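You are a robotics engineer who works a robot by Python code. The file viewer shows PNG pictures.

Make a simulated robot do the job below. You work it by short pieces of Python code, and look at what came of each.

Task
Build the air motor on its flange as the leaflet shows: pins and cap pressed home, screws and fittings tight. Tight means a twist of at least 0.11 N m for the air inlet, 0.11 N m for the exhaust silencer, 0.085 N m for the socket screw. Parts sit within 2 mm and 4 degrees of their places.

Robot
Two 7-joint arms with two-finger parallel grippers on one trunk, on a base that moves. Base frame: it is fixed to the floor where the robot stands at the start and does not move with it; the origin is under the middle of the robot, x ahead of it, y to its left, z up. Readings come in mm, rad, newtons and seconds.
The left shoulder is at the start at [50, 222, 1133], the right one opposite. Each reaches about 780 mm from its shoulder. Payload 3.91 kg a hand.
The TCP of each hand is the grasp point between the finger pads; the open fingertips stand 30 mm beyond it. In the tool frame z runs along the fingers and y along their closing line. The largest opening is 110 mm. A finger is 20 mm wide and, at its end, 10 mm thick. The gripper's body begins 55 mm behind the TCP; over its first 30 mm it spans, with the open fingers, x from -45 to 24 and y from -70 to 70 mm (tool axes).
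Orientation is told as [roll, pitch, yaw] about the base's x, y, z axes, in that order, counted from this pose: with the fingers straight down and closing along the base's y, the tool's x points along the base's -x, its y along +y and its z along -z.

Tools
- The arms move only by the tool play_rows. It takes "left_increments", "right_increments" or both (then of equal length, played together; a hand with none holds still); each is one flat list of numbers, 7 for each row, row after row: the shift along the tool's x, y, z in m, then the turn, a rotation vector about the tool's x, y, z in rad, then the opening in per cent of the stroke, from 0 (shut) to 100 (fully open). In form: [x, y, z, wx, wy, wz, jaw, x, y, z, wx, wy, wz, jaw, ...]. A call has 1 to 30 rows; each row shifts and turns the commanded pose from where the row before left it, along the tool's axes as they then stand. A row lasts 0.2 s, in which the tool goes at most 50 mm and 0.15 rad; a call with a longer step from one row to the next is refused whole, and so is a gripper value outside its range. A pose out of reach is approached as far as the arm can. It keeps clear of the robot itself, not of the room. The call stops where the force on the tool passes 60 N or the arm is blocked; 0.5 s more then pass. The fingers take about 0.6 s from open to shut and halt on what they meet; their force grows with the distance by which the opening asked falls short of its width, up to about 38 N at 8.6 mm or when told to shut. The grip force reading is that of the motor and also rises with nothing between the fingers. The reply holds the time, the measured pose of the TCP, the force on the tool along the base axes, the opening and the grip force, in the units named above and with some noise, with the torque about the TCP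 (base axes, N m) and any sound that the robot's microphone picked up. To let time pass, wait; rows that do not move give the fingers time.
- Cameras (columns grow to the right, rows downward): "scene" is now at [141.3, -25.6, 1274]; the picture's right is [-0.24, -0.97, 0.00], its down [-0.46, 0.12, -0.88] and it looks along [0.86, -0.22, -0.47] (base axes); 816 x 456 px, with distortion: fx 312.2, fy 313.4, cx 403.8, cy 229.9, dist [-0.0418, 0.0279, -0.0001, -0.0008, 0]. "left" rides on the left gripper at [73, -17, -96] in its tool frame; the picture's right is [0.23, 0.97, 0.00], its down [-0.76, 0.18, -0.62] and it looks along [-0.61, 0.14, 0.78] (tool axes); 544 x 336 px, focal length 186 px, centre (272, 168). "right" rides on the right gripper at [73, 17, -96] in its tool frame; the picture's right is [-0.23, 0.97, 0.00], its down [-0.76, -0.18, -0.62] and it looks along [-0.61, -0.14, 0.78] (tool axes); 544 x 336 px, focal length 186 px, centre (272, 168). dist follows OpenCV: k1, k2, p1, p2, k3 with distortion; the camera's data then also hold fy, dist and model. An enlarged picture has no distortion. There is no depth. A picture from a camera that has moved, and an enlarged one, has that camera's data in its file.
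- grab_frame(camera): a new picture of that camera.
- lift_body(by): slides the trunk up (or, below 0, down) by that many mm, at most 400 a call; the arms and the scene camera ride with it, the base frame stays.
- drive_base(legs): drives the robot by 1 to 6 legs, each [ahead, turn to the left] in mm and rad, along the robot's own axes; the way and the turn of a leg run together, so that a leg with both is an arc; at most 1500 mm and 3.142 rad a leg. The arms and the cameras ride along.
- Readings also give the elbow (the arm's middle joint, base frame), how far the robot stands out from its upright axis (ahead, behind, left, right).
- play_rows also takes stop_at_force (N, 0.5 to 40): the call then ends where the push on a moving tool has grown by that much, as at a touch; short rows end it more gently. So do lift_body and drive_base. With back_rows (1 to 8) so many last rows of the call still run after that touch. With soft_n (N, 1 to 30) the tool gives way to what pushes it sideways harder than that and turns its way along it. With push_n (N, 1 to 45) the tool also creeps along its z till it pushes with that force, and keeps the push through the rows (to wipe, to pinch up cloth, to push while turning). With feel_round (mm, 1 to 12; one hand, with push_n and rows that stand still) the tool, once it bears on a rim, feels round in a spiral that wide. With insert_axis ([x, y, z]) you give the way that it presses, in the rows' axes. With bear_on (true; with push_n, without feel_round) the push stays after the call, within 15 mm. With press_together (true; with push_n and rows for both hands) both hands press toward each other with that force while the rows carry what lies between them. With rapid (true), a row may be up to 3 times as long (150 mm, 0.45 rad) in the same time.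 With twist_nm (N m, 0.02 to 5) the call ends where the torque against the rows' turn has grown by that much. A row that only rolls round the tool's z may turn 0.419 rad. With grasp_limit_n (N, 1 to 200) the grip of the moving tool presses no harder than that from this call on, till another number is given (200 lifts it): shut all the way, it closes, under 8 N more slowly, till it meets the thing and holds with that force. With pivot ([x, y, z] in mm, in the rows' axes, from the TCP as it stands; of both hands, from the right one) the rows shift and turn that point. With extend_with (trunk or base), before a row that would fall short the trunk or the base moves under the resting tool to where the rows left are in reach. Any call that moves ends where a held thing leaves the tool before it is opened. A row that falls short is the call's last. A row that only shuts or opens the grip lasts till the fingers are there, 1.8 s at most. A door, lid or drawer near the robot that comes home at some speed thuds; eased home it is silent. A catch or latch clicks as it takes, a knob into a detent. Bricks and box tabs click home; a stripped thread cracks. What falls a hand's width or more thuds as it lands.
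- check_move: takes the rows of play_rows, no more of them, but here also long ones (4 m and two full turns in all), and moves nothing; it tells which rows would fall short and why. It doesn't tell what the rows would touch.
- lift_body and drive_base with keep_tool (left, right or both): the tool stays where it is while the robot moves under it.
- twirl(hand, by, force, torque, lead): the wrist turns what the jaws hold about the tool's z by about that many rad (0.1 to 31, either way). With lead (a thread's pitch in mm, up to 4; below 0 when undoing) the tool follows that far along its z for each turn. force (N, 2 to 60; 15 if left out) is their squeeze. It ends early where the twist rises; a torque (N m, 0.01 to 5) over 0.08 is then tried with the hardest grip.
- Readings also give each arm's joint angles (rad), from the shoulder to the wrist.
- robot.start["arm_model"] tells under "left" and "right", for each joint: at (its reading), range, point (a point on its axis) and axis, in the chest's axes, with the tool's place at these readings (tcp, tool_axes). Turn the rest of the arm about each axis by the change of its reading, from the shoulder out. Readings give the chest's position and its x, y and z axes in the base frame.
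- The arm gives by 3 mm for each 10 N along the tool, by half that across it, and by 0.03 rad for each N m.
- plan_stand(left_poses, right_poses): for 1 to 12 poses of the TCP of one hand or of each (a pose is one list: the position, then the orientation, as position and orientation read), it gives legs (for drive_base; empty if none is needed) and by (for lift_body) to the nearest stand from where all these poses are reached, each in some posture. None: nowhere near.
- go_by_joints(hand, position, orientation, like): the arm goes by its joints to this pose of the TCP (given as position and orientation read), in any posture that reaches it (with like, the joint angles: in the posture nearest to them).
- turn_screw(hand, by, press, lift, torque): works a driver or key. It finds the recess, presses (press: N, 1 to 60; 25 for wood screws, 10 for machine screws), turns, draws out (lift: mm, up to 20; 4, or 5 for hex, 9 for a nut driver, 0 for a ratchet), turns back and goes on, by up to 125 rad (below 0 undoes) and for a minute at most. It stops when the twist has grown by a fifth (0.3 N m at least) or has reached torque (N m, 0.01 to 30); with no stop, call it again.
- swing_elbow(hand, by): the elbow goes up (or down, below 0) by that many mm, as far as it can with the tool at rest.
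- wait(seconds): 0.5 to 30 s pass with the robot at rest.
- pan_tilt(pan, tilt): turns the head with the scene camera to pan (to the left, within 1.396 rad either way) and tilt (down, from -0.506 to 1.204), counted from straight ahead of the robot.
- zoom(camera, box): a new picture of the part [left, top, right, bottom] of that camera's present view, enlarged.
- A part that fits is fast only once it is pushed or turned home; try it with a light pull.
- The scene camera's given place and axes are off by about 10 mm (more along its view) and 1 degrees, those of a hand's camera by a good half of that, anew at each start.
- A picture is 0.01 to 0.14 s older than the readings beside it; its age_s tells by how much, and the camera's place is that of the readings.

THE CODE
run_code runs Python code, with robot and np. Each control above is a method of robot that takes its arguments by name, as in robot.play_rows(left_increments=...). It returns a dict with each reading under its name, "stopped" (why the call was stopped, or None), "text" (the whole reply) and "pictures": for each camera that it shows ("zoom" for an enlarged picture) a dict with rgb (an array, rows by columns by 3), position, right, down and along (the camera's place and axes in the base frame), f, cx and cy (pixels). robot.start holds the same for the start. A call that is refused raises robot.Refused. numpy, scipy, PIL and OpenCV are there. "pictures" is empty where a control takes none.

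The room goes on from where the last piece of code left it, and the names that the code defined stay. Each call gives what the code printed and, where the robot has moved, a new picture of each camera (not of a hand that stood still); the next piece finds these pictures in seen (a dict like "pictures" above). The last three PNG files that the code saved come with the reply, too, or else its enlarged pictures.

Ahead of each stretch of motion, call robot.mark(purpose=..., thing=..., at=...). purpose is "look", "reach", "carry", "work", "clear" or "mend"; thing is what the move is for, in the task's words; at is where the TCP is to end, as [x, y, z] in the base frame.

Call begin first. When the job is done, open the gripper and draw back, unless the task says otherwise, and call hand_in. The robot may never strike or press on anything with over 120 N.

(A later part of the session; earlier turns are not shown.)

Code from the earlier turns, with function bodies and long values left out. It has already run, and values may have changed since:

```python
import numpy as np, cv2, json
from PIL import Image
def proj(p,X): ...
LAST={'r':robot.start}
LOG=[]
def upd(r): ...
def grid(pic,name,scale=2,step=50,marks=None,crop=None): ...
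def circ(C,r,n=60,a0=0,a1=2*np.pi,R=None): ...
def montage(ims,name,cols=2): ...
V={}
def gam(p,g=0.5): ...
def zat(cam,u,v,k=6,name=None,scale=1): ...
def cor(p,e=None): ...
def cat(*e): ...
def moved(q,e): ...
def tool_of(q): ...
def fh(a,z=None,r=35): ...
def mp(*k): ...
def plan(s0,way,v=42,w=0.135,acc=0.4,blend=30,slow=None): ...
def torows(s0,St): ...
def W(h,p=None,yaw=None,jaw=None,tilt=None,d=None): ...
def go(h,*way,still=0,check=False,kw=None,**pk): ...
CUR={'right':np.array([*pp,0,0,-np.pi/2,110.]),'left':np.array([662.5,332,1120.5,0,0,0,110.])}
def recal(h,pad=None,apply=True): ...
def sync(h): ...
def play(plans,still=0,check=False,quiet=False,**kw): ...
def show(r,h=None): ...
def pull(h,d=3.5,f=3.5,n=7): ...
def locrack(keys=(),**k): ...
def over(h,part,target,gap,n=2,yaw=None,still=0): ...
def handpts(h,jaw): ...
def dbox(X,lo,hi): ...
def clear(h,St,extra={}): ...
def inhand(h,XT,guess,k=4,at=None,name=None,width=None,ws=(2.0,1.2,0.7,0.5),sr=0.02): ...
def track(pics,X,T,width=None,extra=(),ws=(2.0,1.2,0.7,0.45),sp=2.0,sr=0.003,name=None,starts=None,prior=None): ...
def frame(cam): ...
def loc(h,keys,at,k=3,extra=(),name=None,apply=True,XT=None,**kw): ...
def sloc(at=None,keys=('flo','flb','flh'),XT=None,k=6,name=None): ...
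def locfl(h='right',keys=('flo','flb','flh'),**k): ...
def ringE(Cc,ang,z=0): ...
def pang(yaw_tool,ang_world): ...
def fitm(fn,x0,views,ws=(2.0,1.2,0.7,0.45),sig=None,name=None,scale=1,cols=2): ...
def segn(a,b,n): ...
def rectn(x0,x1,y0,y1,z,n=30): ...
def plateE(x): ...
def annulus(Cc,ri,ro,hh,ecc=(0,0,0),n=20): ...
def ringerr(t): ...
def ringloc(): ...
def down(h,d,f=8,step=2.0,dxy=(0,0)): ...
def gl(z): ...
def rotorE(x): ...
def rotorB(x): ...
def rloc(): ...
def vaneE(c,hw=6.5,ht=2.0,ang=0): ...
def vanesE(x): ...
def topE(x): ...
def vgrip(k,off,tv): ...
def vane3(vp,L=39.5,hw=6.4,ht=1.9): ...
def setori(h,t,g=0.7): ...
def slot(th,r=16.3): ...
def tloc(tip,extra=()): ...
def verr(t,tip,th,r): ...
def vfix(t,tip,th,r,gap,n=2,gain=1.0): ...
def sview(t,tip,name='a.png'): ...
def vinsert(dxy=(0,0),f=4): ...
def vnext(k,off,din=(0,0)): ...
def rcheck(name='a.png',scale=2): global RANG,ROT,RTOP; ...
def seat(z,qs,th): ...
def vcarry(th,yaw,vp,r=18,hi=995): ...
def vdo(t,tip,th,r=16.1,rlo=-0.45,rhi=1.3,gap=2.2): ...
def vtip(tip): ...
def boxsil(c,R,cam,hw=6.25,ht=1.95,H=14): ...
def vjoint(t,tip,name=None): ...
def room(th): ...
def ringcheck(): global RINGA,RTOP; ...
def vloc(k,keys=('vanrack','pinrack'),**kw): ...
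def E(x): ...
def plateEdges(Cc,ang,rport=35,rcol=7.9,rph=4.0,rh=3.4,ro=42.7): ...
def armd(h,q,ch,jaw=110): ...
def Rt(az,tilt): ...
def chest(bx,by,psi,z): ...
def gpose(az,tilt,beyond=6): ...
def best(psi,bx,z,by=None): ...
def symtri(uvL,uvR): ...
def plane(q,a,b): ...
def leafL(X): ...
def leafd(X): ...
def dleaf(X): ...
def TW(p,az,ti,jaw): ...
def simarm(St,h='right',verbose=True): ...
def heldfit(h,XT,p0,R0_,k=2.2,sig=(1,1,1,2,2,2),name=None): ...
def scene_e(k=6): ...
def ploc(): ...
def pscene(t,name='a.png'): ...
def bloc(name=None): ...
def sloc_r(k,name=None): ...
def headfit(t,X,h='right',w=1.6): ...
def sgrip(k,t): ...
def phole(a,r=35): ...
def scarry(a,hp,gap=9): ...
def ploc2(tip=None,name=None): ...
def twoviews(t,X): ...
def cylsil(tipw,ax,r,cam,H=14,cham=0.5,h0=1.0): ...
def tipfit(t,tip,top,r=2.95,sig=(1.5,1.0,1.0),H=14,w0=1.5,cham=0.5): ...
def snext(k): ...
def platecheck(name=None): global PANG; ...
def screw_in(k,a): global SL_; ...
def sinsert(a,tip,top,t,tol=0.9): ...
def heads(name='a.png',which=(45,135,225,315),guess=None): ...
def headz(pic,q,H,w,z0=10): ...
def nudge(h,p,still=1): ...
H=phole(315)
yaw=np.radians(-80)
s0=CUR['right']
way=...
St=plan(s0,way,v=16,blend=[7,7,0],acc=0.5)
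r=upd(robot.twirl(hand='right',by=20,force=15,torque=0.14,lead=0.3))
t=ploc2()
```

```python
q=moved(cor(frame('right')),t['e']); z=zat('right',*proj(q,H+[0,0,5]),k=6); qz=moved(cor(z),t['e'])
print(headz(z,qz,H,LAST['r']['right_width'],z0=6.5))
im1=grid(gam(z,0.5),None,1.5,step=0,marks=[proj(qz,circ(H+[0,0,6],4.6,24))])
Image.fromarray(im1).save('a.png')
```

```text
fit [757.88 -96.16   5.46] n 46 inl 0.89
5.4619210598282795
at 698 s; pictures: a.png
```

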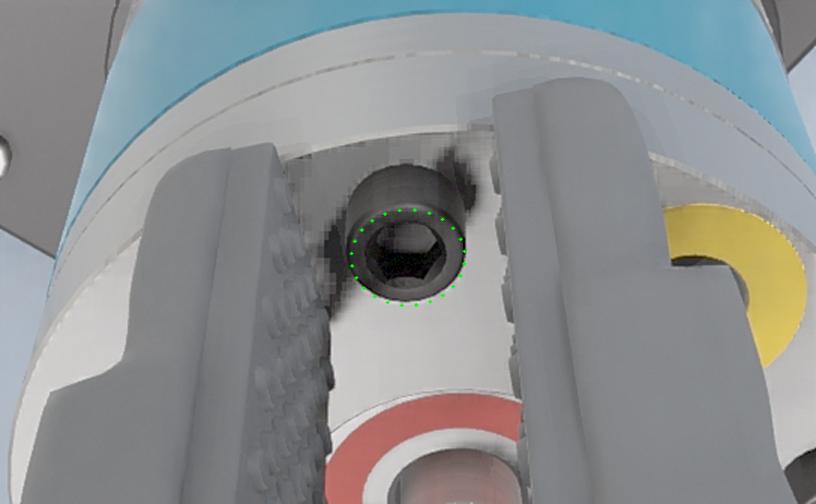

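```python
r=upd(robot.twirl(hand='right',by=5,force=36,torque=0.14,lead=0.3)); show(r,'right'); sync('right')
t=ploc2()
q=moved(cor(frame('right')),t['e']); z=zat('right',*proj(q,H+[0,0,5]),k=6); qz=moved(cor(z),t['e'])
Image.fromarray(grid(gam(z,0.5),None,1.2,step=0)).save('a.png')
```

```text
right p [756.7, -94.4, 961.9] o [-0.003, 0.01, -2.56] F [-0.8, 0.5, 0.6] T [0.01, 0.0, -0.05] w 16.3 g 0.0
  > stops so far: 1
  > fingers rolled: 4.992
  > strokes: 3
loc right [757.72 -96.14 959.57] [-0.001  0.008 -2.559] -cur [-1.2  0.3 -1. ] -read [ 1.  -1.7 -2.3] n 309 inl 0.63
at 725 s; pictures: scene, right, a.png
```

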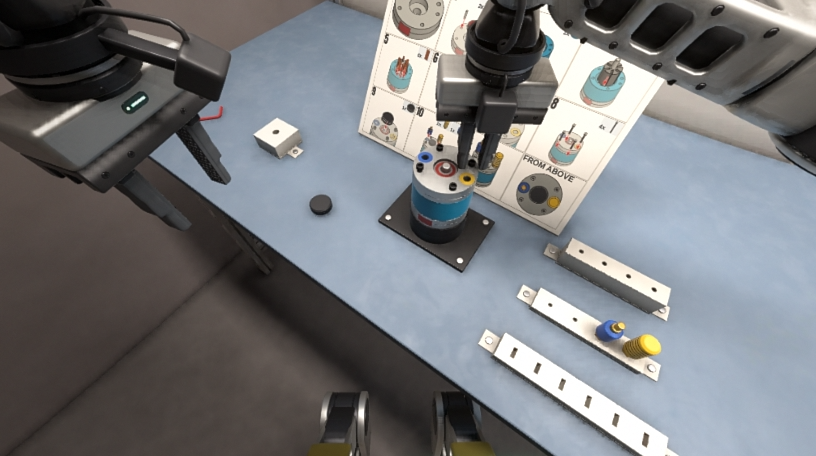

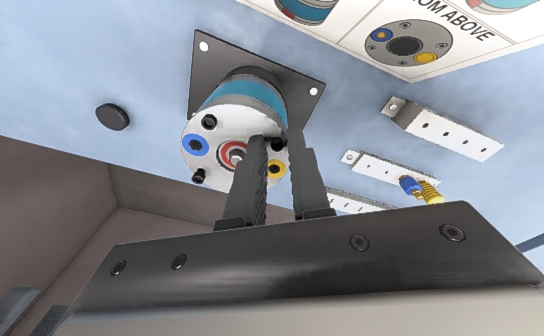

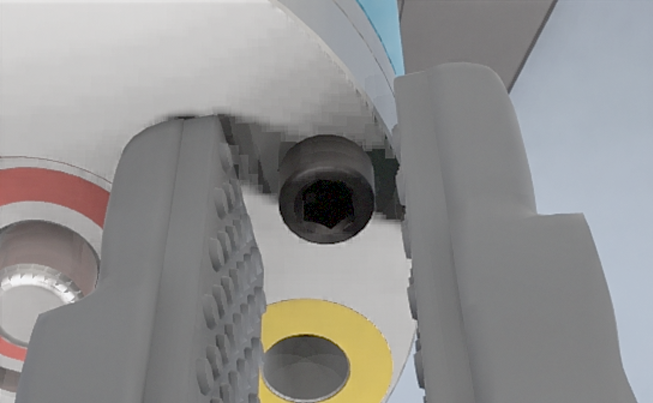

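```python
def rectify(p,q,C,half=8,res=20,g=0.45):
    a=np.arange(-half,half,1/res); Xs,Ys=np.meshgrid(-a,-a,indexing='ij')
    P=np.stack([C[0]+Xs,C[1]+Ys,C[2]+0*Xs],-1).reshape(-1,3); uv=proj(q,P).reshape(len(a),len(a),2).astype(np.float32)
    im=cv2.remap(p['rgb'],uv[...,0],uv[...,1],cv2.INTER_CUBIC).astype(float)
    im=np.clip(im/90,0,1)**0.7*255; return im.astype(np.uint8)
ims=[]
for tt in LOG[-4:]:
    hz=10.5 if tt is LOG[-4] else 7 if tt is LOG[-3] else 6
    ims.append(rectify(tt['pics'][0],tt['q'][0],H+[0,0,hz]))
ims.append(rectify(z,qz,H+[0,0,6]))
montage(ims,'a.png',cols=5)
g=robot.grab_frame(camera='right'); print([k for k in g.keys()])
```

```text
['stopped', 'text', 'taken', 'pictures']
at 725 s; pictures: a.png
```

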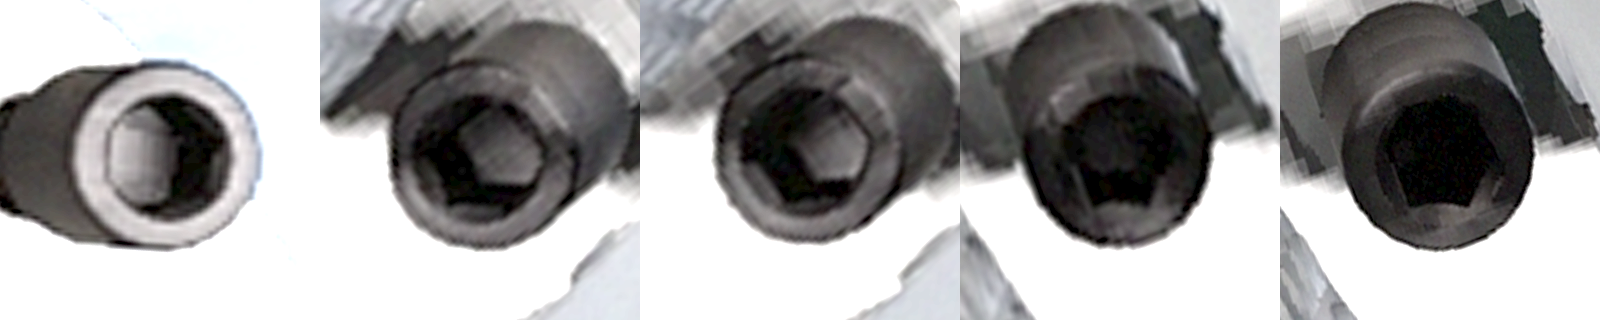

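```python
def tq(h,n=6):
    T=[];F=[]
    for i in range(n):
        r=upd(robot.wait(seconds=0.5)); T.append(r[h+'_ft_torque']); F.append(r[h+'_contact_force'])
    T=np.array(T); print('Tz',T[:,2],'mean',T.mean(0).round(3),'F',np.mean(F,0).round(2)); return T[:,2].mean()
robot.mark(purpose='work',thing='socket screw (back right)',at=[float(H[0]),float(H[1]),959.6])
r=upd(robot.play_rows(right_increments=[0,0,0,0,0,0,0],grasp_limit_n=200)); show(r,'right')
b=tq('right',4)
r=upd(robot.play_rows(right_increments=[0,0,0,0,0,0.06,0]*8,twist_nm=0.2)); show(r,'right')
a=tq('right',6); sync('right'); CUR['right'][6]=0; print('twist',a-b)
```

```text
right p [756.7, -94.4, 961.9] o [-0.003, 0.01, -2.56] F [1.0, 0.8, 0.4] T [0.02, 0.01, 0.02] w 8.0 g 38.2
  > right joints allow a turn about the tool's z of: [1.745, -4.189]
  > stops so far: 1
Tz [-0.01 -0.02  0.    0.01] mean [ 0.01  -0.008 -0.005] F [0.12 0.12 0.48]
right p [758.0, -95.1, 961.9] o [-0.004, 0.01, -3.036] F [-1.9, -1.9, 0.3] T [-0.09, 0.04, 0.08] w 8.8 g 37.8
  > right joints allow a turn about the tool's z of: [1.222, -4.712]
  > stops so far: 1
Tz [0.07 0.01 0.08 0.06 0.06 0.07] mean [-0.052  0.085  0.058] F [-2.45 -1.43 -0.15]
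twist 0.06333333333333334
at 734 s; pictures: scene, right
```

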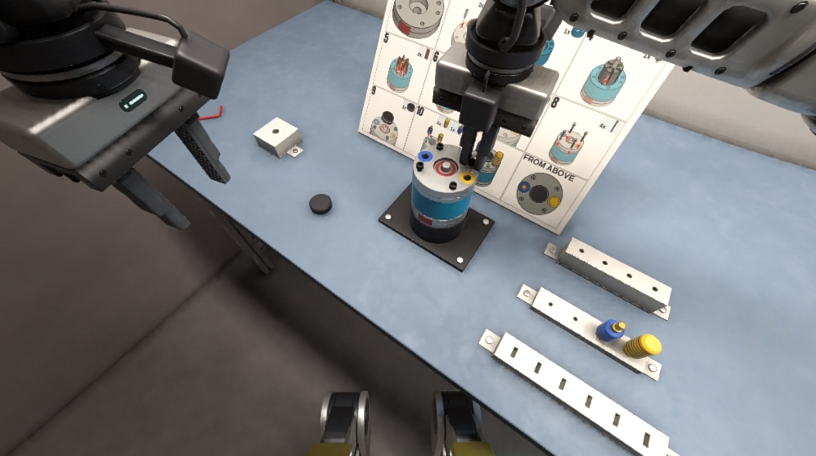

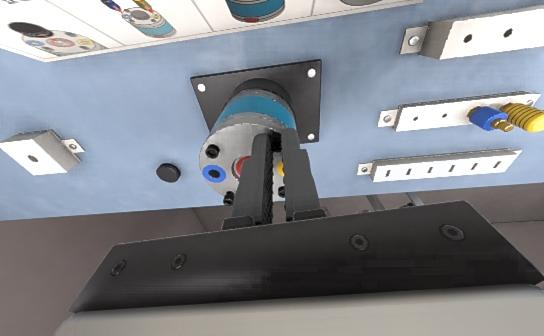

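```python
t2=ploc2()
q=moved(cor(frame('right')),t2['e']); z2=zat('right',*proj(q,H+[0,0,5]),k=6); qz2=moved(cor(z2),t2['e'])
def rectify(p,q,C,half=8,res=25,top=70):
    a=np.arange(-half,half,1/res); Xs,Ys=np.meshgrid(-a,-a,indexing='ij')
    P=np.stack([C[0]+Xs,C[1]+Ys,C[2]+0*Xs],-1).reshape(-1,3); uv=proj(q,P).reshape(len(a),len(a),2).astype(np.float32)
    im=cv2.remap(p['rgb'],uv[...,0],uv[...,1],cv2.INTER_CUBIC).astype(float)
    im=np.clip(im/top,0,1)**0.6*255; return im.astype(np.uint8)
montage([rectify(z,qz,H+[0,0,6]),rectify(z2,qz2,H+[0,0,6]),gam(z2,0.45)['rgb']],'a.png',cols=3)
```

```text
loc right [758.84 -96.39 959.82] [-0.006  0.009 -3.037] -cur [-1.4  0.7 -0.8] -read [ 0.8 -1.3 -2.1] n 200 inl 0.69
Traceback (most recent call last):
  File "code138", line 8, in <module>
    montage([rectify(z,qz,H+[0,0,6]),rectify(z2,qz2,H+[0,0,6]),gam(z2,0.45)['rgb']],'a.png',cols=3)
                                                               ~~~~~~~~~~~~^^^^^^^
IndexError: only integers, slices (`:`), ellipsis (`...`), numpy.newaxis (`None`) and integer or boolean arrays are valid indices
at 734 s; pictures: 966_zoom.png, 967_zoom.png, 969_zoom.png
```

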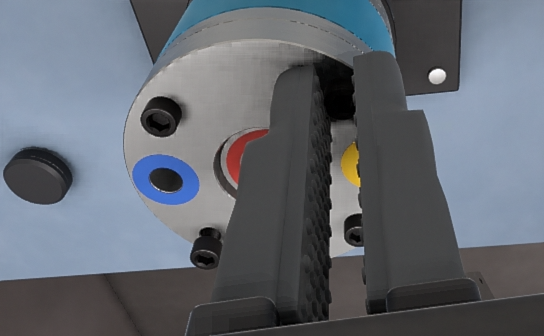

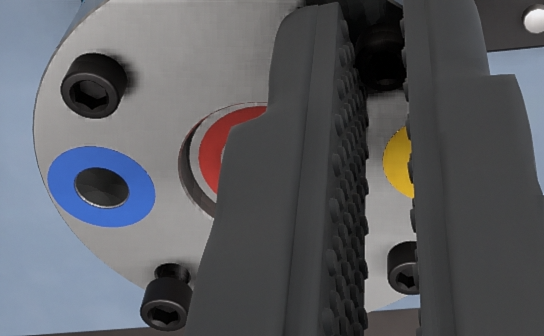

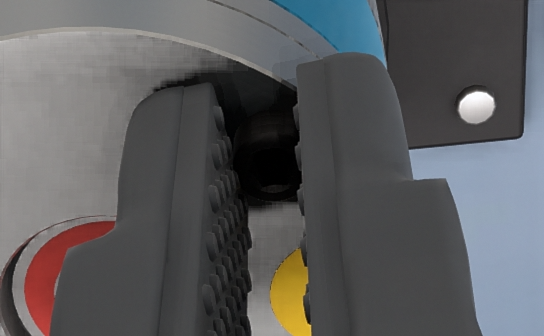

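```python
def zavg(cam,u,v,k=6,n=8):
    zs_=[zat(cam,u,v,k=k) for i in range(n)]; o=dict(zs_[0]); o['rgb']=np.mean([a['rgb'].astype(np.float32) for a in zs_],0); o.pop('_g',None); return o
z2=zavg('right',*proj(q,H+[0,0,5]),n=10); qz2=moved(cor(z2),t2['e'])
montage([rectify(z,qz,H+[0,0,6],top=40),rectify(z2,qz2,H+[0,0,6],top=16)],'a.png',cols=3)
```

```text
at 734 s; pictures: a.png
```

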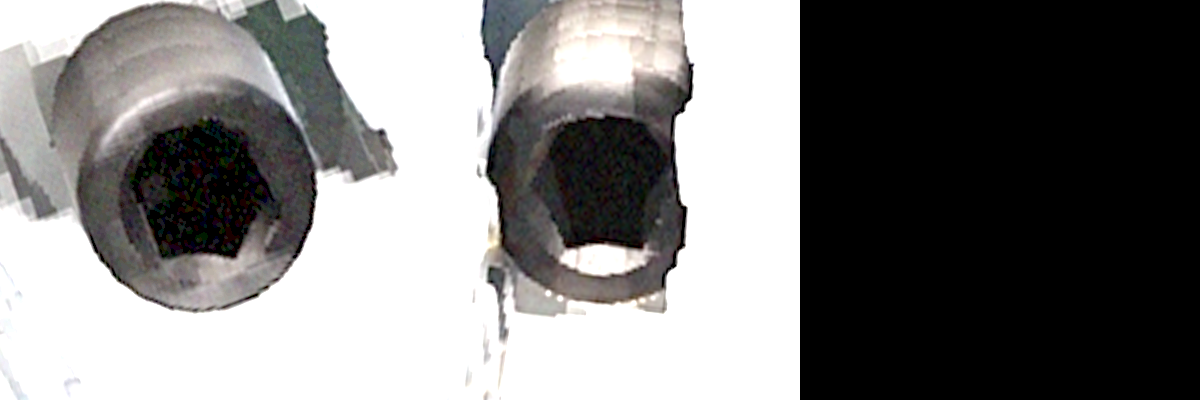

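```python
a=tq('right',14)
r=upd(robot.play_rows(right_increments=[0,0,0,0,0,0.1,0]*6,twist_nm=0.045)); show(r,'right')
a2=tq('right',8); sync('right'); CUR['right'][6]=0
Image.fromarray(frame('right')['rgb']).save('a.png')
```

```text
Tz [0.05 0.11 0.04 0.02 0.05 0.05 0.03 0.04 0.04 0.05 0.05 0.04 0.08 0.04] mean [-0.056  0.061  0.049] F [-2.21 -1.86  0.14]
right p [758.0, -95.3, 962.3] o [-0.011, 0.008, -3.067] F [0.6, 0.6, -0.1] T [-0.01, 0.0, -0.06] w 8.8 g 38.1
  > right joints allow a turn about the tool's z of: [1.222, -4.712]
  > stops so far: 1
  > stopped in row 2 (right hand): the torque grew by the amount asked; the commanded pose is now the measured one
Tz [-0.02  0.01  0.    0.   -0.02  0.01 -0.02  0.02] mean [-0.002 -0.035 -0.002] F [1.2  0.09 0.19]
at 746 s; pictures: scene, a.png
```

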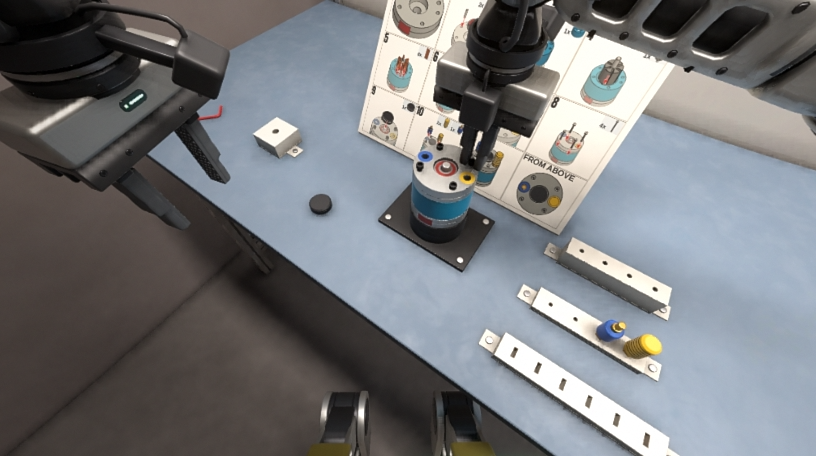

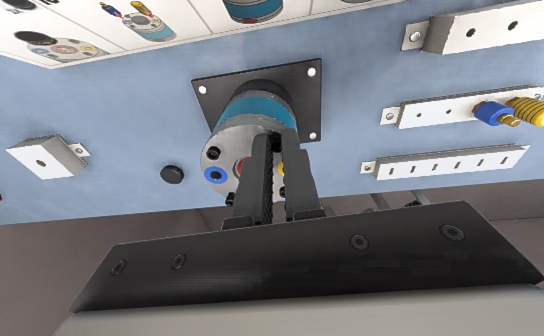

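```python
r=upd(robot.play_rows(right_increments=[0,0,0,0,0,0.1,0]*8,twist_nm=0.11)); show(r,'right')
sync('right'); CUR['right'][6]=0
t2=ploc2()
q=moved(cor(frame('right')),t2['e'])
z3=zavg('right',*proj(q,H+[0,0,5]),n=8); qz3=moved(cor(z3),t2['e'])
montage([rectify(z2,qz2,H+[0,0,6],top=16),rectify(z3,qz3,H+[0,0,6],top=20)],'a.png',cols=2)
```

```text
right p [757.3, -95.1, 962.2] o [-0.01, -0.002, 2.421] F [-2.2, -1.4, 0.3] T [-0.05, 0.06, 0.11] w 8.3 g 37.8
  > right joints allow a turn about the tool's z of: [0.349, -5.585]
  > stops so far: 1
loc right [758.75 -97.95 960.85] [-0.011 -0.002  2.421] -cur [-0.8 -0.8 -0.1] -read [ 1.4 -2.8 -1.4] n 94 inl 0.52
at 749 s; pictures: scene, right, a.png
```

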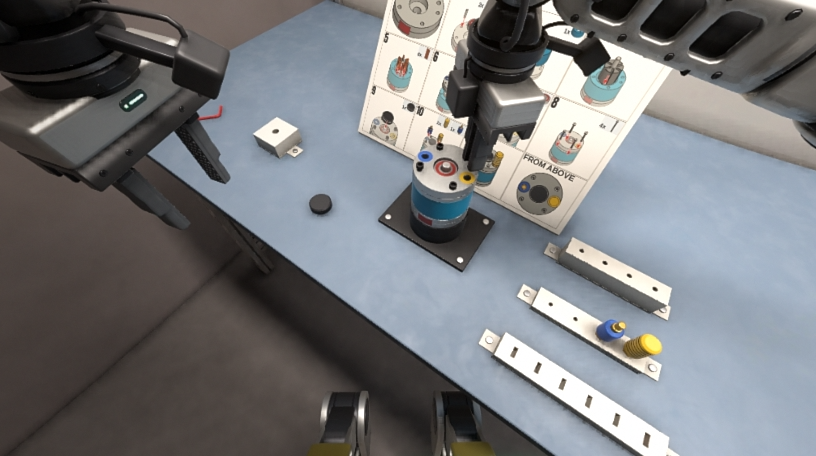

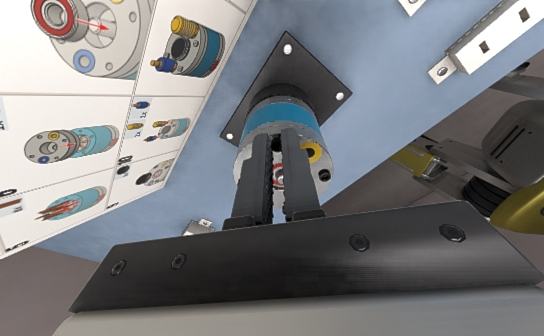

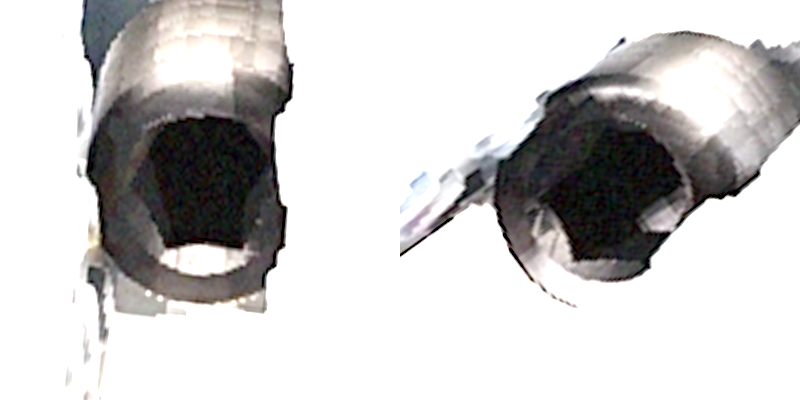

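```python
a=tq('right',20)
for k in V.keys():
    if 'key' in k.lower() or 'hex' in k.lower() or 'leaf' in k.lower(): print(k)
print(list(V.keys()))
s=frame('scene'); q=cor(s)
zk=zat('scene',*proj(q,[661,477,800]),k=6)
zl=zat('scene',560,150,k=6)
montage([zk['rgb'],zl['rgb']],'a.png')
```

```text
Tz [ 0.09  0.07  0.07  0.06  0.06  0.06  0.05  0.01  0.05  0.03 -0.02  0.03  0.01 -0.03  0.05  0.06  0.04  0.01  0.03  0.  ] mean [-0.076  0.022  0.037] F [-1.5  -3.21 -0.06]
s0_key
s2_key
l2_key
['s0_fl', 's2_fl', 'r2_fl', 'l2_fl', 'r2_f1', 'r2_f2', 'l2_f1', 'l2_f2', 's0_right', 's0_vanes', 's0_ring', 's0_rotor', 's0_key', 's0_cap', 's2_fl2', 's2_scr', 's2_pin', 's2_van', 's2_ring', 's2_rot', 's2_cap', 's2_key', 'r2_scr', 'r2_pin', 'r2_van', 'l2_ring', 'l2_rot', 'l2_cap', 'l2_key', 'r3_a', 'r3_b', 'r3_c', 'r3_p', 'r4_f', 'r5_f', 'l_ep', 'body_l', 'body_r', 's_rot', 'body_r2']
at 759 s; pictures: scene, a.png
```

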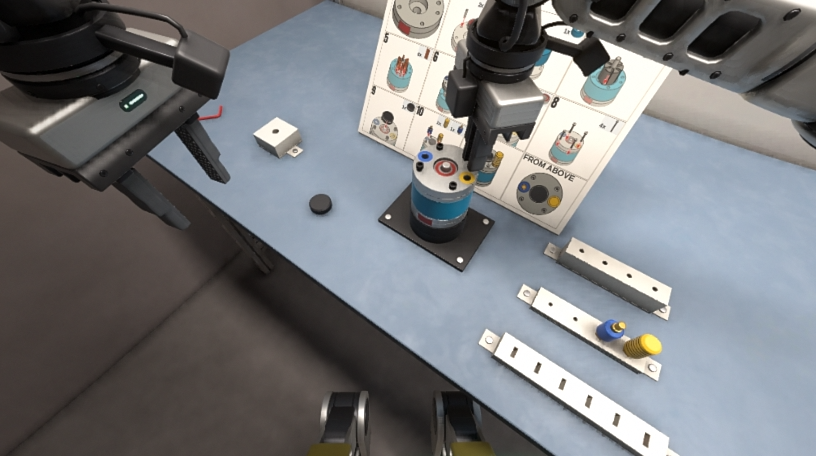

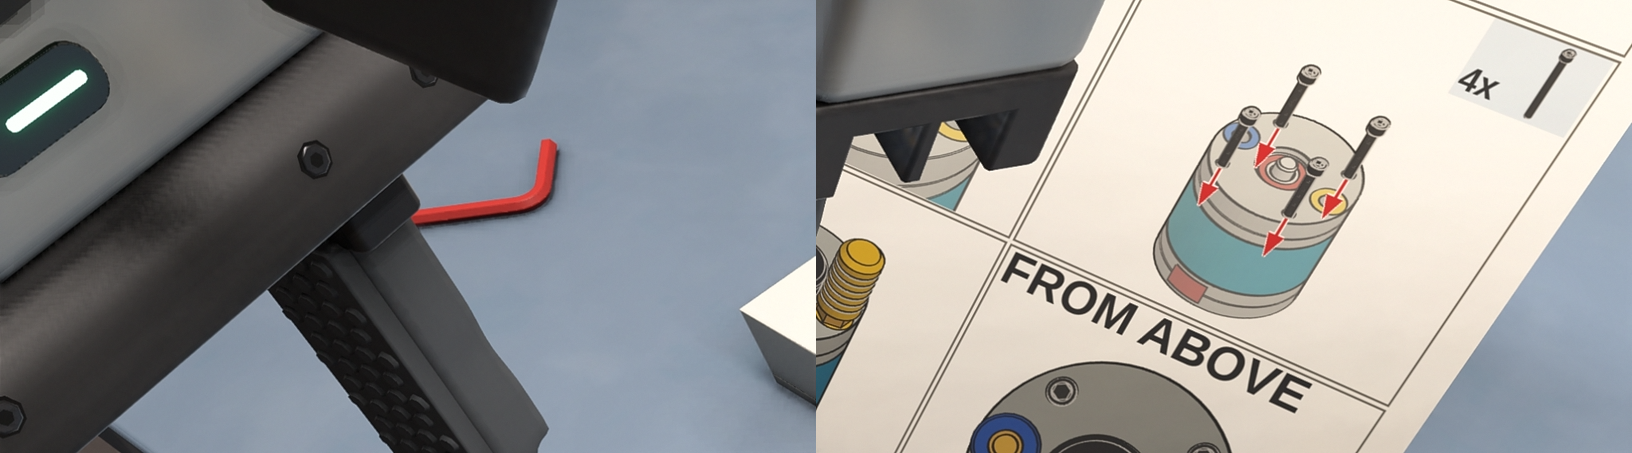

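```python
setori('right',t2)
CUR['right'][:3]=[758.5,-97.2,960.6]
robot.mark(purpose='clear',thing='socket screw (back right)',at=[758.,-97.,981.])
r=upd(robot.play_rows(right_increments=[0,0,0,0,0,0,18])); CUR['right'][6]=19.8
H=phole(135); yaw=np.radians(-80)
s0=CUR['right']; print(s0)
way=[W('right',[s0[0],s0[1],980],jaw=20,yaw=s0[5]+0.05),W('right',[H[0]+2,H[1]-2,981],yaw=yaw-0.12,jaw=21),W('right',[H[0],H[1],964.5],yaw=yaw,jaw=21)]
St=plan(s0,way,v=16,blend=[6,4,0],acc=0.5)
print(St[:, [0,1,2,5,6]].round(2))
robot.mark(purpose='reach',thing='socket screw (front left)',at=[float(H[0]),float(H[1]),964.5])
r=play({'right':St},still=1)
t=ploc2(name='a.png'); print(t['p']-[H[0],H[1],964.5])
```

```text
[758.5   -97.2   960.6    -0.01   -0.002  -3.862  19.8  ]
[[758.5  -97.2  964.6   -3.85  19.84]
 [758.28 -96.98 976.42  -3.81  19.97]
 [755.65 -94.28 979.87  -3.68  20.06]
 [752.85 -91.41 980.12  -3.54  20.12]
 [750.04 -88.52 980.18  -3.41  20.18]
 [747.22 -85.64 980.24  -3.27  20.24]
 [744.41 -82.76 980.29  -3.14  20.29]
 [741.6  -79.88 980.35  -3.    20.35]
 [738.79 -76.99 980.41  -2.87  20.41]
 [735.97 -74.11 980.47  -2.73  20.47]
 [733.16 -71.23 980.53  -2.6   20.53]
 [730.35 -68.34 980.59  -2.46  20.59]
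 [727.54 -65.46 980.65  -2.33  20.65]
 [724.72 -62.58 980.71  -2.19  20.71]
 [721.91 -59.69 980.77  -2.06  20.77]
 [719.1  -56.81 980.82  -1.92  20.82]
 [716.29 -53.93 980.88  -1.79  20.88]
 [713.47 -51.04 980.94  -1.65  20.94]
 [710.72 -48.23 979.09  -1.51  20.99]
 [709.17 -46.67 968.44  -1.42  21.  ]
 [708.69 -46.19 964.5   -1.4   21.  ]]
right p [706.7, -40.9, 966.4] o [0.001, -0.003, -1.402] F [0.9, 0.2, 0.5] T [0.0, 0.0, 0.0] w 20.4 g 0.0
  > right joints allow a turn about the tool's z of: [2.618, -3.142]
  > stops so far: 1
loc right [707.73 -43.11 964.66] [ 0.003 -0.004 -1.403] -cur [-1.   3.1  0.2] -read [ 1.  -2.2 -1.7] n 183 inl 0.49
[-0.962  3.08   0.155]
at 764 s; pictures: scene, right, a.png
```

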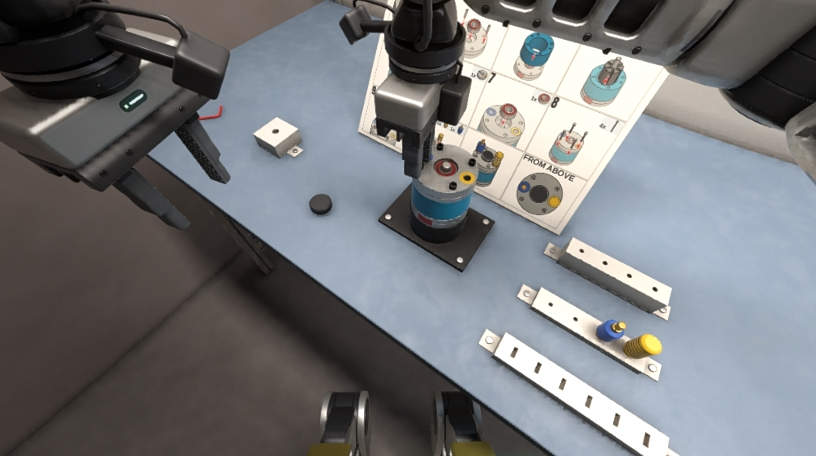

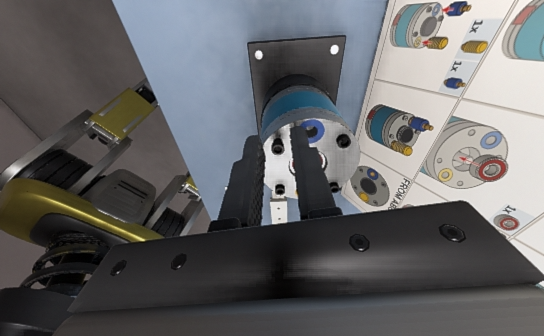

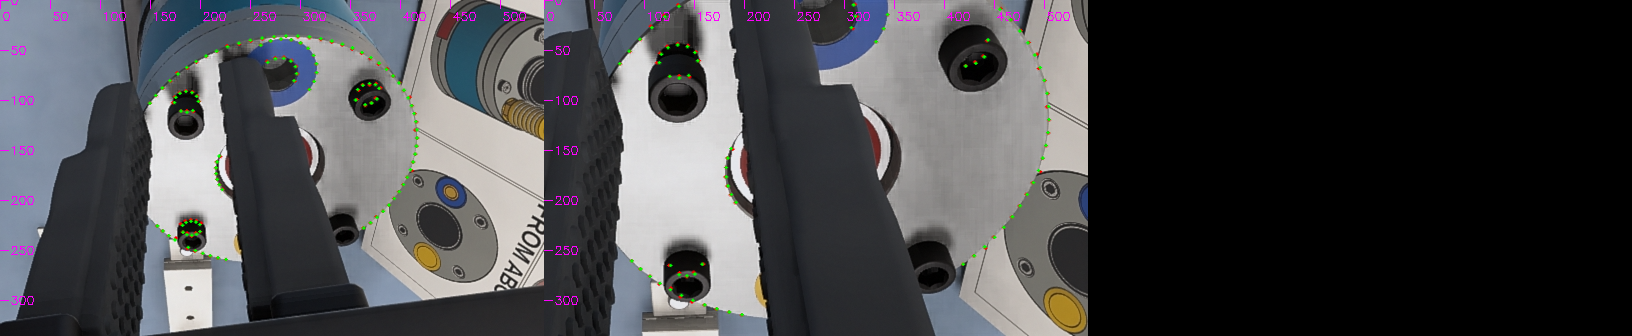

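```python
setori('right',t)
s=W('right',[H[0],H[1],964.5],jaw=19); r=play({'right':np.linspace(CUR['right'],s,3)[1:]},still=1,quiet=True)
t=ploc2()
d=t['p'][:2]-H[:2]; print(d)
if np.linalg.norm(d)<1.3 and abs(t['p'][2]-964.5)<1.3 and not r.get('stopped'):
    robot.mark(purpose='work',thing='socket screw (front left)',at=[float(H[0]),float(H[1]),960.])
    r=upd(robot.twirl(hand='right',by=31,force=15,torque=0.14,lead=1.0)); show(r,'right'); sync('right')
    t=ploc2()
Image.fromarray(t['pics'][0]['rgb']).save('a.png')
```

```text
loc right [710.07 -47.79 963.42] [-0.001  0.005 -1.402] -cur [ 1.4 -1.6 -1.1] -read [ 1.8 -1.6 -0.7] n 182 inl 0.54
[ 1.385 -1.605]
at 765 s; pictures: scene, right, a.png
```

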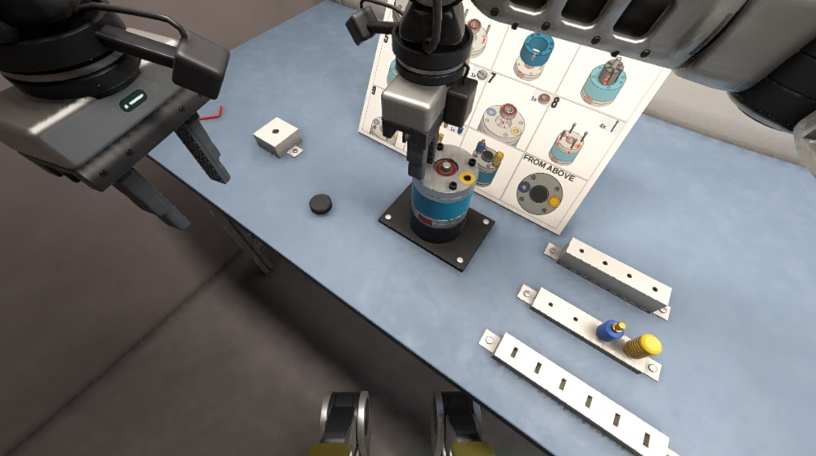

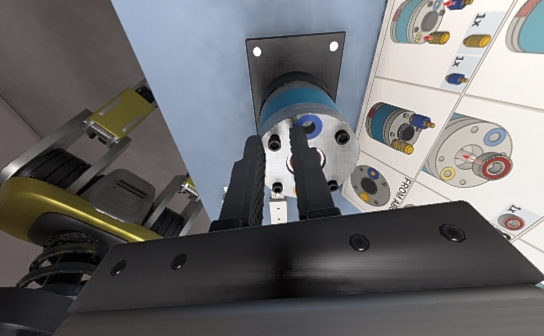

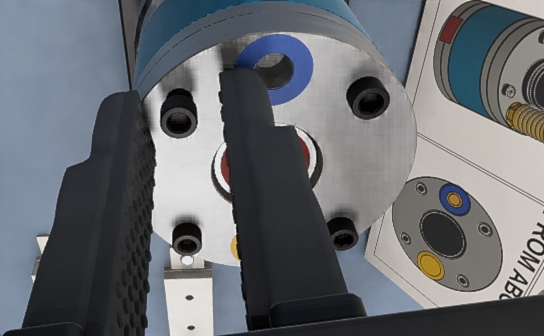

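```python
r=nudge('right',t['p']+0.7*(np.array([H[0],H[1],964.5])-t['p']))
t=ploc2()
d=t['p'][:2]-H[:2]; print(d)
if np.linalg.norm(d)<1.4 and abs(t['p'][2]-964.5)<1.4 and not r.get('stopped'):
    robot.mark(purpose='work',thing='socket screw (front left)',at=[float(H[0]),float(H[1]),960.])
    r=upd(robot.twirl(hand='right',by=31,force=15,torque=0.14,lead=1.0)); show(r,'right'); sync('right')
    t=ploc2()
Image.fromarray(t['pics'][0]['rgb']).save('a.png')
```

```text
loc right [709.   -46.28 964.09] [-0.002  0.004 -1.402] -cur [-0.1  0.4 -0.1] -read [ 0.7 -1.8 -2.2] n 186 inl 0.54
[ 0.308 -0.089]
right p [706.2, -45.2, 963.4] o [-0.002, 0.019, 2.602] F [0.1, -0.5, -0.1] T [0.01, -0.01, 0.0] w 15.7 g 0.0
  > stops so far: 1
  > fingers rolled: 21.118
  > strokes: 8
loc right [708.27 -46.68 961.35] [-0.003  0.017  2.602] -cur [-0.1  0.5 -0.8] -read [ 2.1 -1.5 -2.1] n 303 inl 0.65
at 827 s; pictures: scene, right, a.png
```

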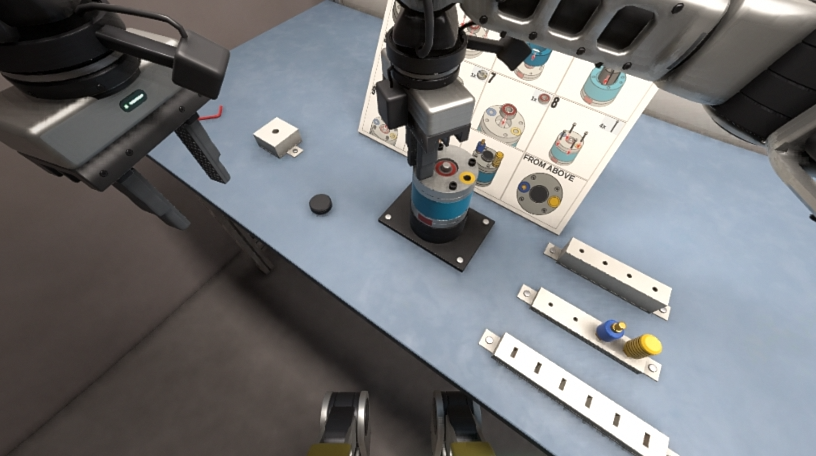

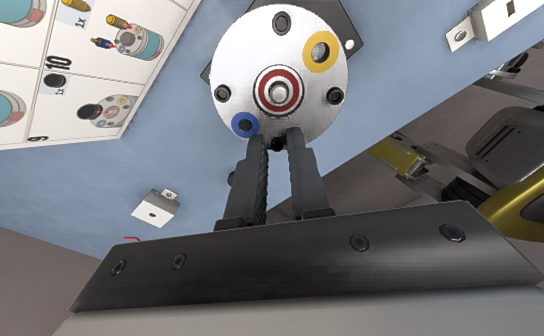

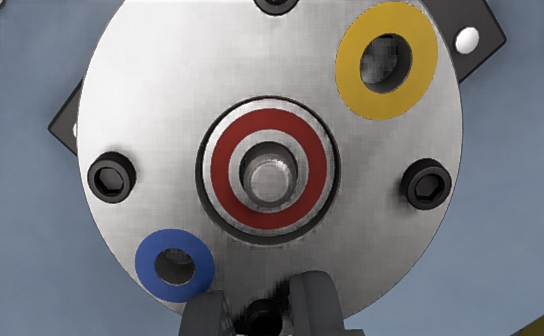

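```python
r=upd(robot.twirl(hand='right',by=14,force=30,torque=0.14,lead=0.6)); show(r,'right'); sync('right')
t=ploc2()
Image.fromarray(t['pics'][0]['rgb']).save('a.png')
```

```text
right p [707.1, -44.9, 960.8] o [0.016, 0.011, -1.982] F [-0.6, -0.1, 0.6] T [-0.01, 0.0, -0.02] w 15.8 g 0.0
  > stops so far: 1
  > fingers rolled: 13.998
  > strokes: 6
loc right [708.21 -45.9  960.32] [ 0.015  0.011 -1.985] -cur [-1.1  1.   0.8] -read [ 1.1 -1.  -0.5] n 324 inl 0.74
at 882 s; pictures: scene, right, a.png
```

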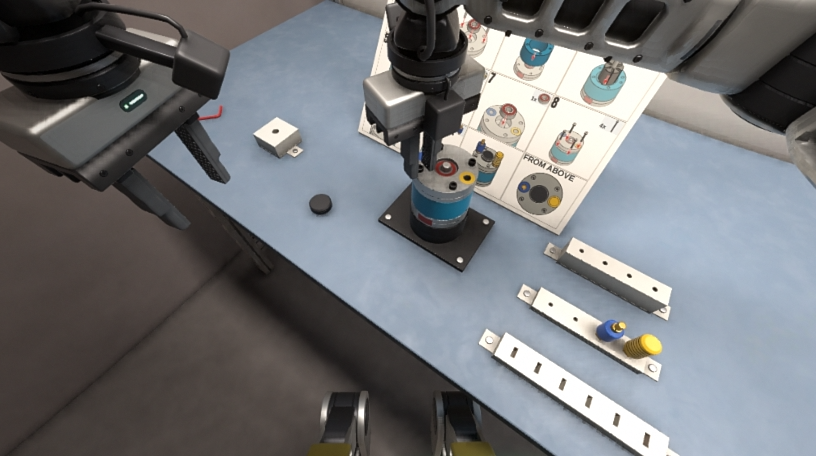

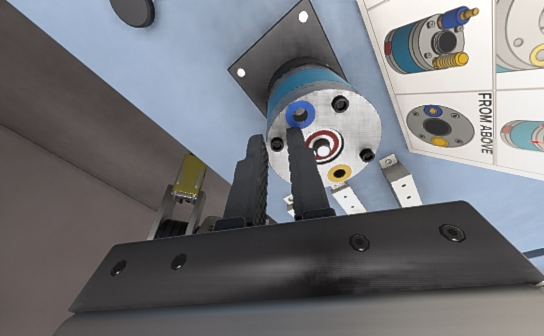

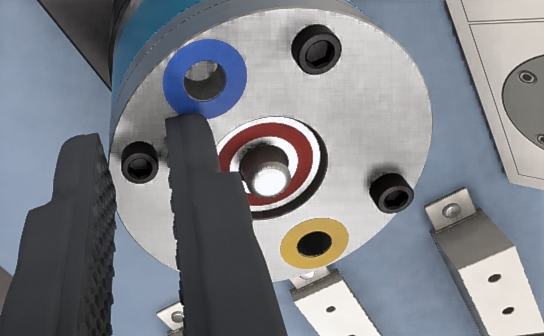

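```python
q=moved(cor(frame('right')),t['e']); z=zavg('right',*proj(q,H+[0,0,5]),n=3); qz=moved(cor(z),t['e'])
zz=zat('right',*proj(q,H+[0,0,5]),k=6); print(headz(zz,moved(cor(zz),t['e']),H,LAST['r']['right_width'],z0=6.5))
r=upd(robot.play_rows(right_increments=[0,0,0,0,0,0,0],grasp_limit_n=200)); show(r,'right')
r=upd(robot.play_rows(right_increments=[0,0,0,0,0,0.1,0]*8,twist_nm=0.10)); show(r,'right')
a=tq('right',6); sync('right'); CUR['right'][6]=0
t2=ploc2()
q=moved(cor(frame('right')),t2['e'])
z3=zavg('right',*proj(q,H+[0,0,5]),n=8); qz3=moved(cor(z3),t2['e'])
montage([rectify(z,qz,H+[0,0,6],top=60),rectify(z3,qz3,H+[0,0,6],top=40)],'a.png',cols=2)
```

```text
fit [708.64 -46.19   6.59] n 46 inl 0.76
6.586948578674282
right p [707.1, -44.9, 960.8] o [0.016, 0.011, -1.982] F [-0.9, 0.0, 0.2] T [-0.01, 0.01, -0.01] w 8.5 g 38.1
  > right joints allow a turn about the tool's z of: [2.094, -3.84]
  > stops so far: 1
right p [706.9, -45.4, 960.9] o [0.008, 0.016, -2.357] F [0.0, -0.6, 0.1] T [0.01, 0.02, -0.05] w 8.2 g 37.9
  > right joints allow a turn about the tool's z of: [1.745, -4.189]
  > stops so far: 1
  > stopped in row 5 (right hand): the torque grew by the amount asked; the commanded pose is now the measured one
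Tz [-0.04 -0.04 -0.01  0.01  0.01 -0.02] mean [ 0.002  0.018 -0.015] F [-0.   -0.42  0.15]
loc right [708.1  -46.63 960.22] [ 0.009  0.018 -2.352] -cur [-1.   0.8  0.6] -read [ 1.2 -1.2 -0.7] n 342 inl 0.7
at 888 s; pictures: scene, right, a.png
```

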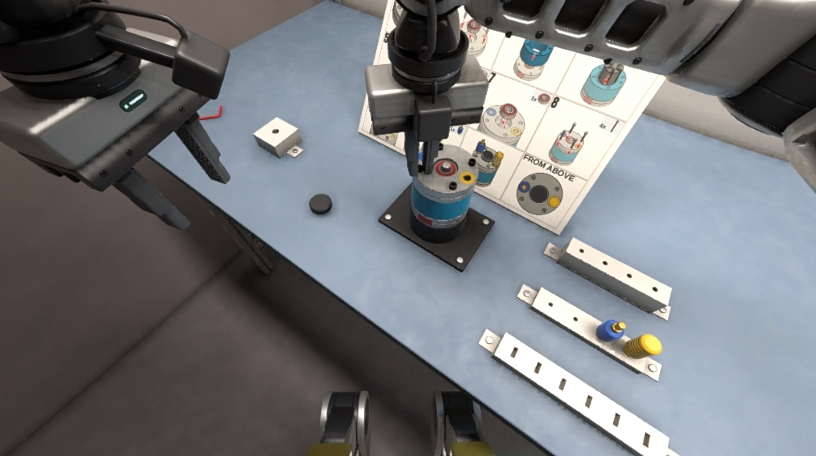

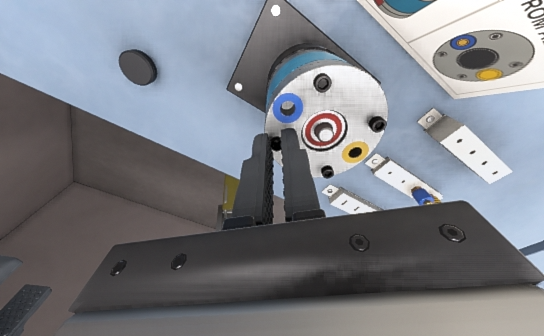

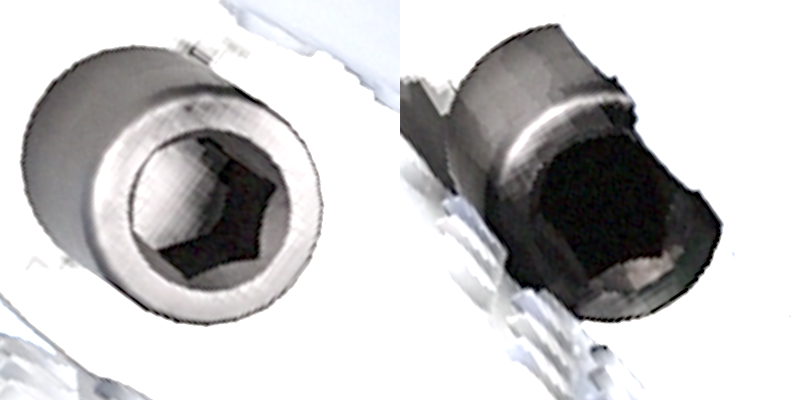

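```python
r=upd(robot.play_rows(right_increments=[0,0,0,0,0,0.3,0]*3,twist_nm=0.125)); show(r,'right')
a=tq('right',6); sync('right'); CUR['right'][6]=0
t2=ploc2()
q=moved(cor(frame('right')),t2['e'])
z4=zavg('right',*proj(q,H+[0,0,5]),n=8); qz4=moved(cor(z4),t2['e'])
montage([rectify(z3,qz3,H+[0,0,6],top=40),rectify(z4,qz4,H+[0,0,6],top=40)],'a.png',cols=2)
```

```text
right p [707.0, -45.2, 961.0] o [0.007, 0.02, -2.525] F [-0.6, 0.6, 0.0] T [0.02, -0.04, 0.02] w 8.4 g 38.0
  > right joints allow a turn about the tool's z of: [1.571, -4.363]
  > stops so far: 1
  > stopped in row 2 (right hand): the torque grew by the amount asked; the commanded pose is now the measured one
Tz [0.   0.04 0.02 0.02 0.   0.  ] mean [0.038 0.    0.013] F [0.67 0.17 0.08]
loc right [708.11 -46.61 960.14] [ 0.008  0.019 -2.526] -cur [-1.1  0.6  0.4] -read [ 1.1 -1.4 -0.9] n 344 inl 0.76
at 892 s; pictures: scene, right, a.png
```

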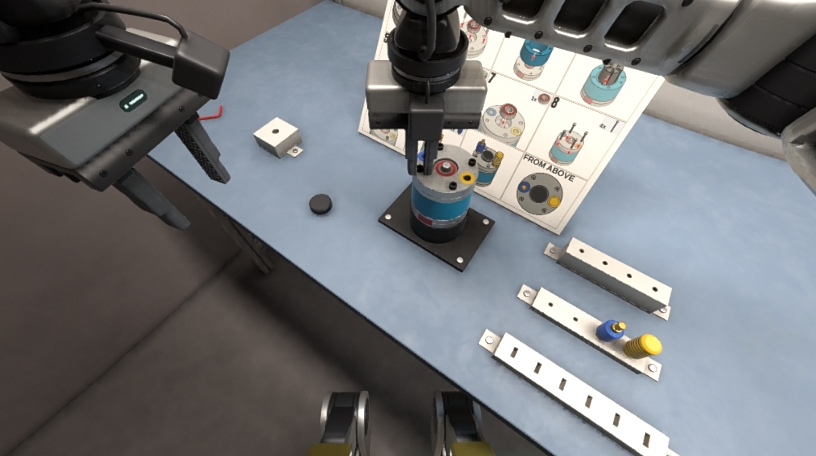

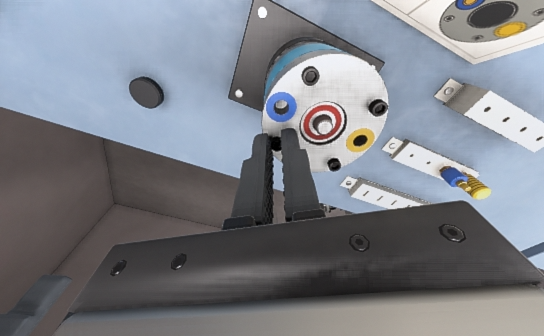

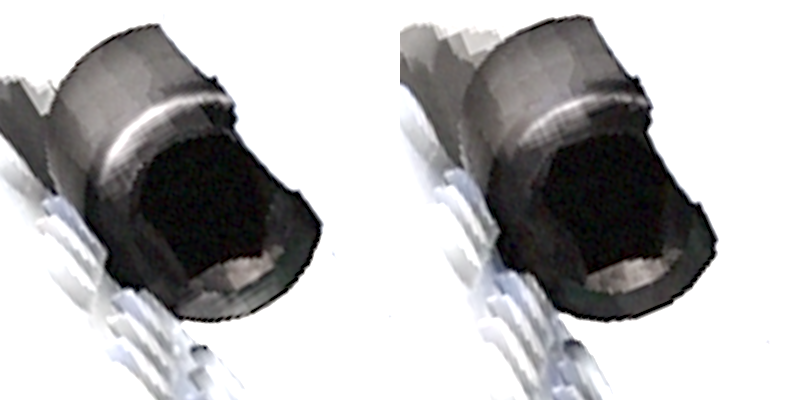

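```python
CAP0=np.array([640,103,803.])
qr=moved(cor(frame('right')),t2['e']); zr=zat('right',*proj(qr,CAP0),k=6); qzr=moved(cor(zr),t2['e'])
ql=cor(frame('left')); zl=zat('left',*proj(ql,CAP0),k=6)
qs=cor(frame('scene')); zs1=zat('scene',*proj(qs,CAP0),k=8); zs2=zat('scene',388,122,k=8)
montage([gam(zr,0.5),gam(zl,0.5),gam(zs1,0.5),zs2['rgb']],'a.png')
```

```text
at 892 s; pictures: a.png
```

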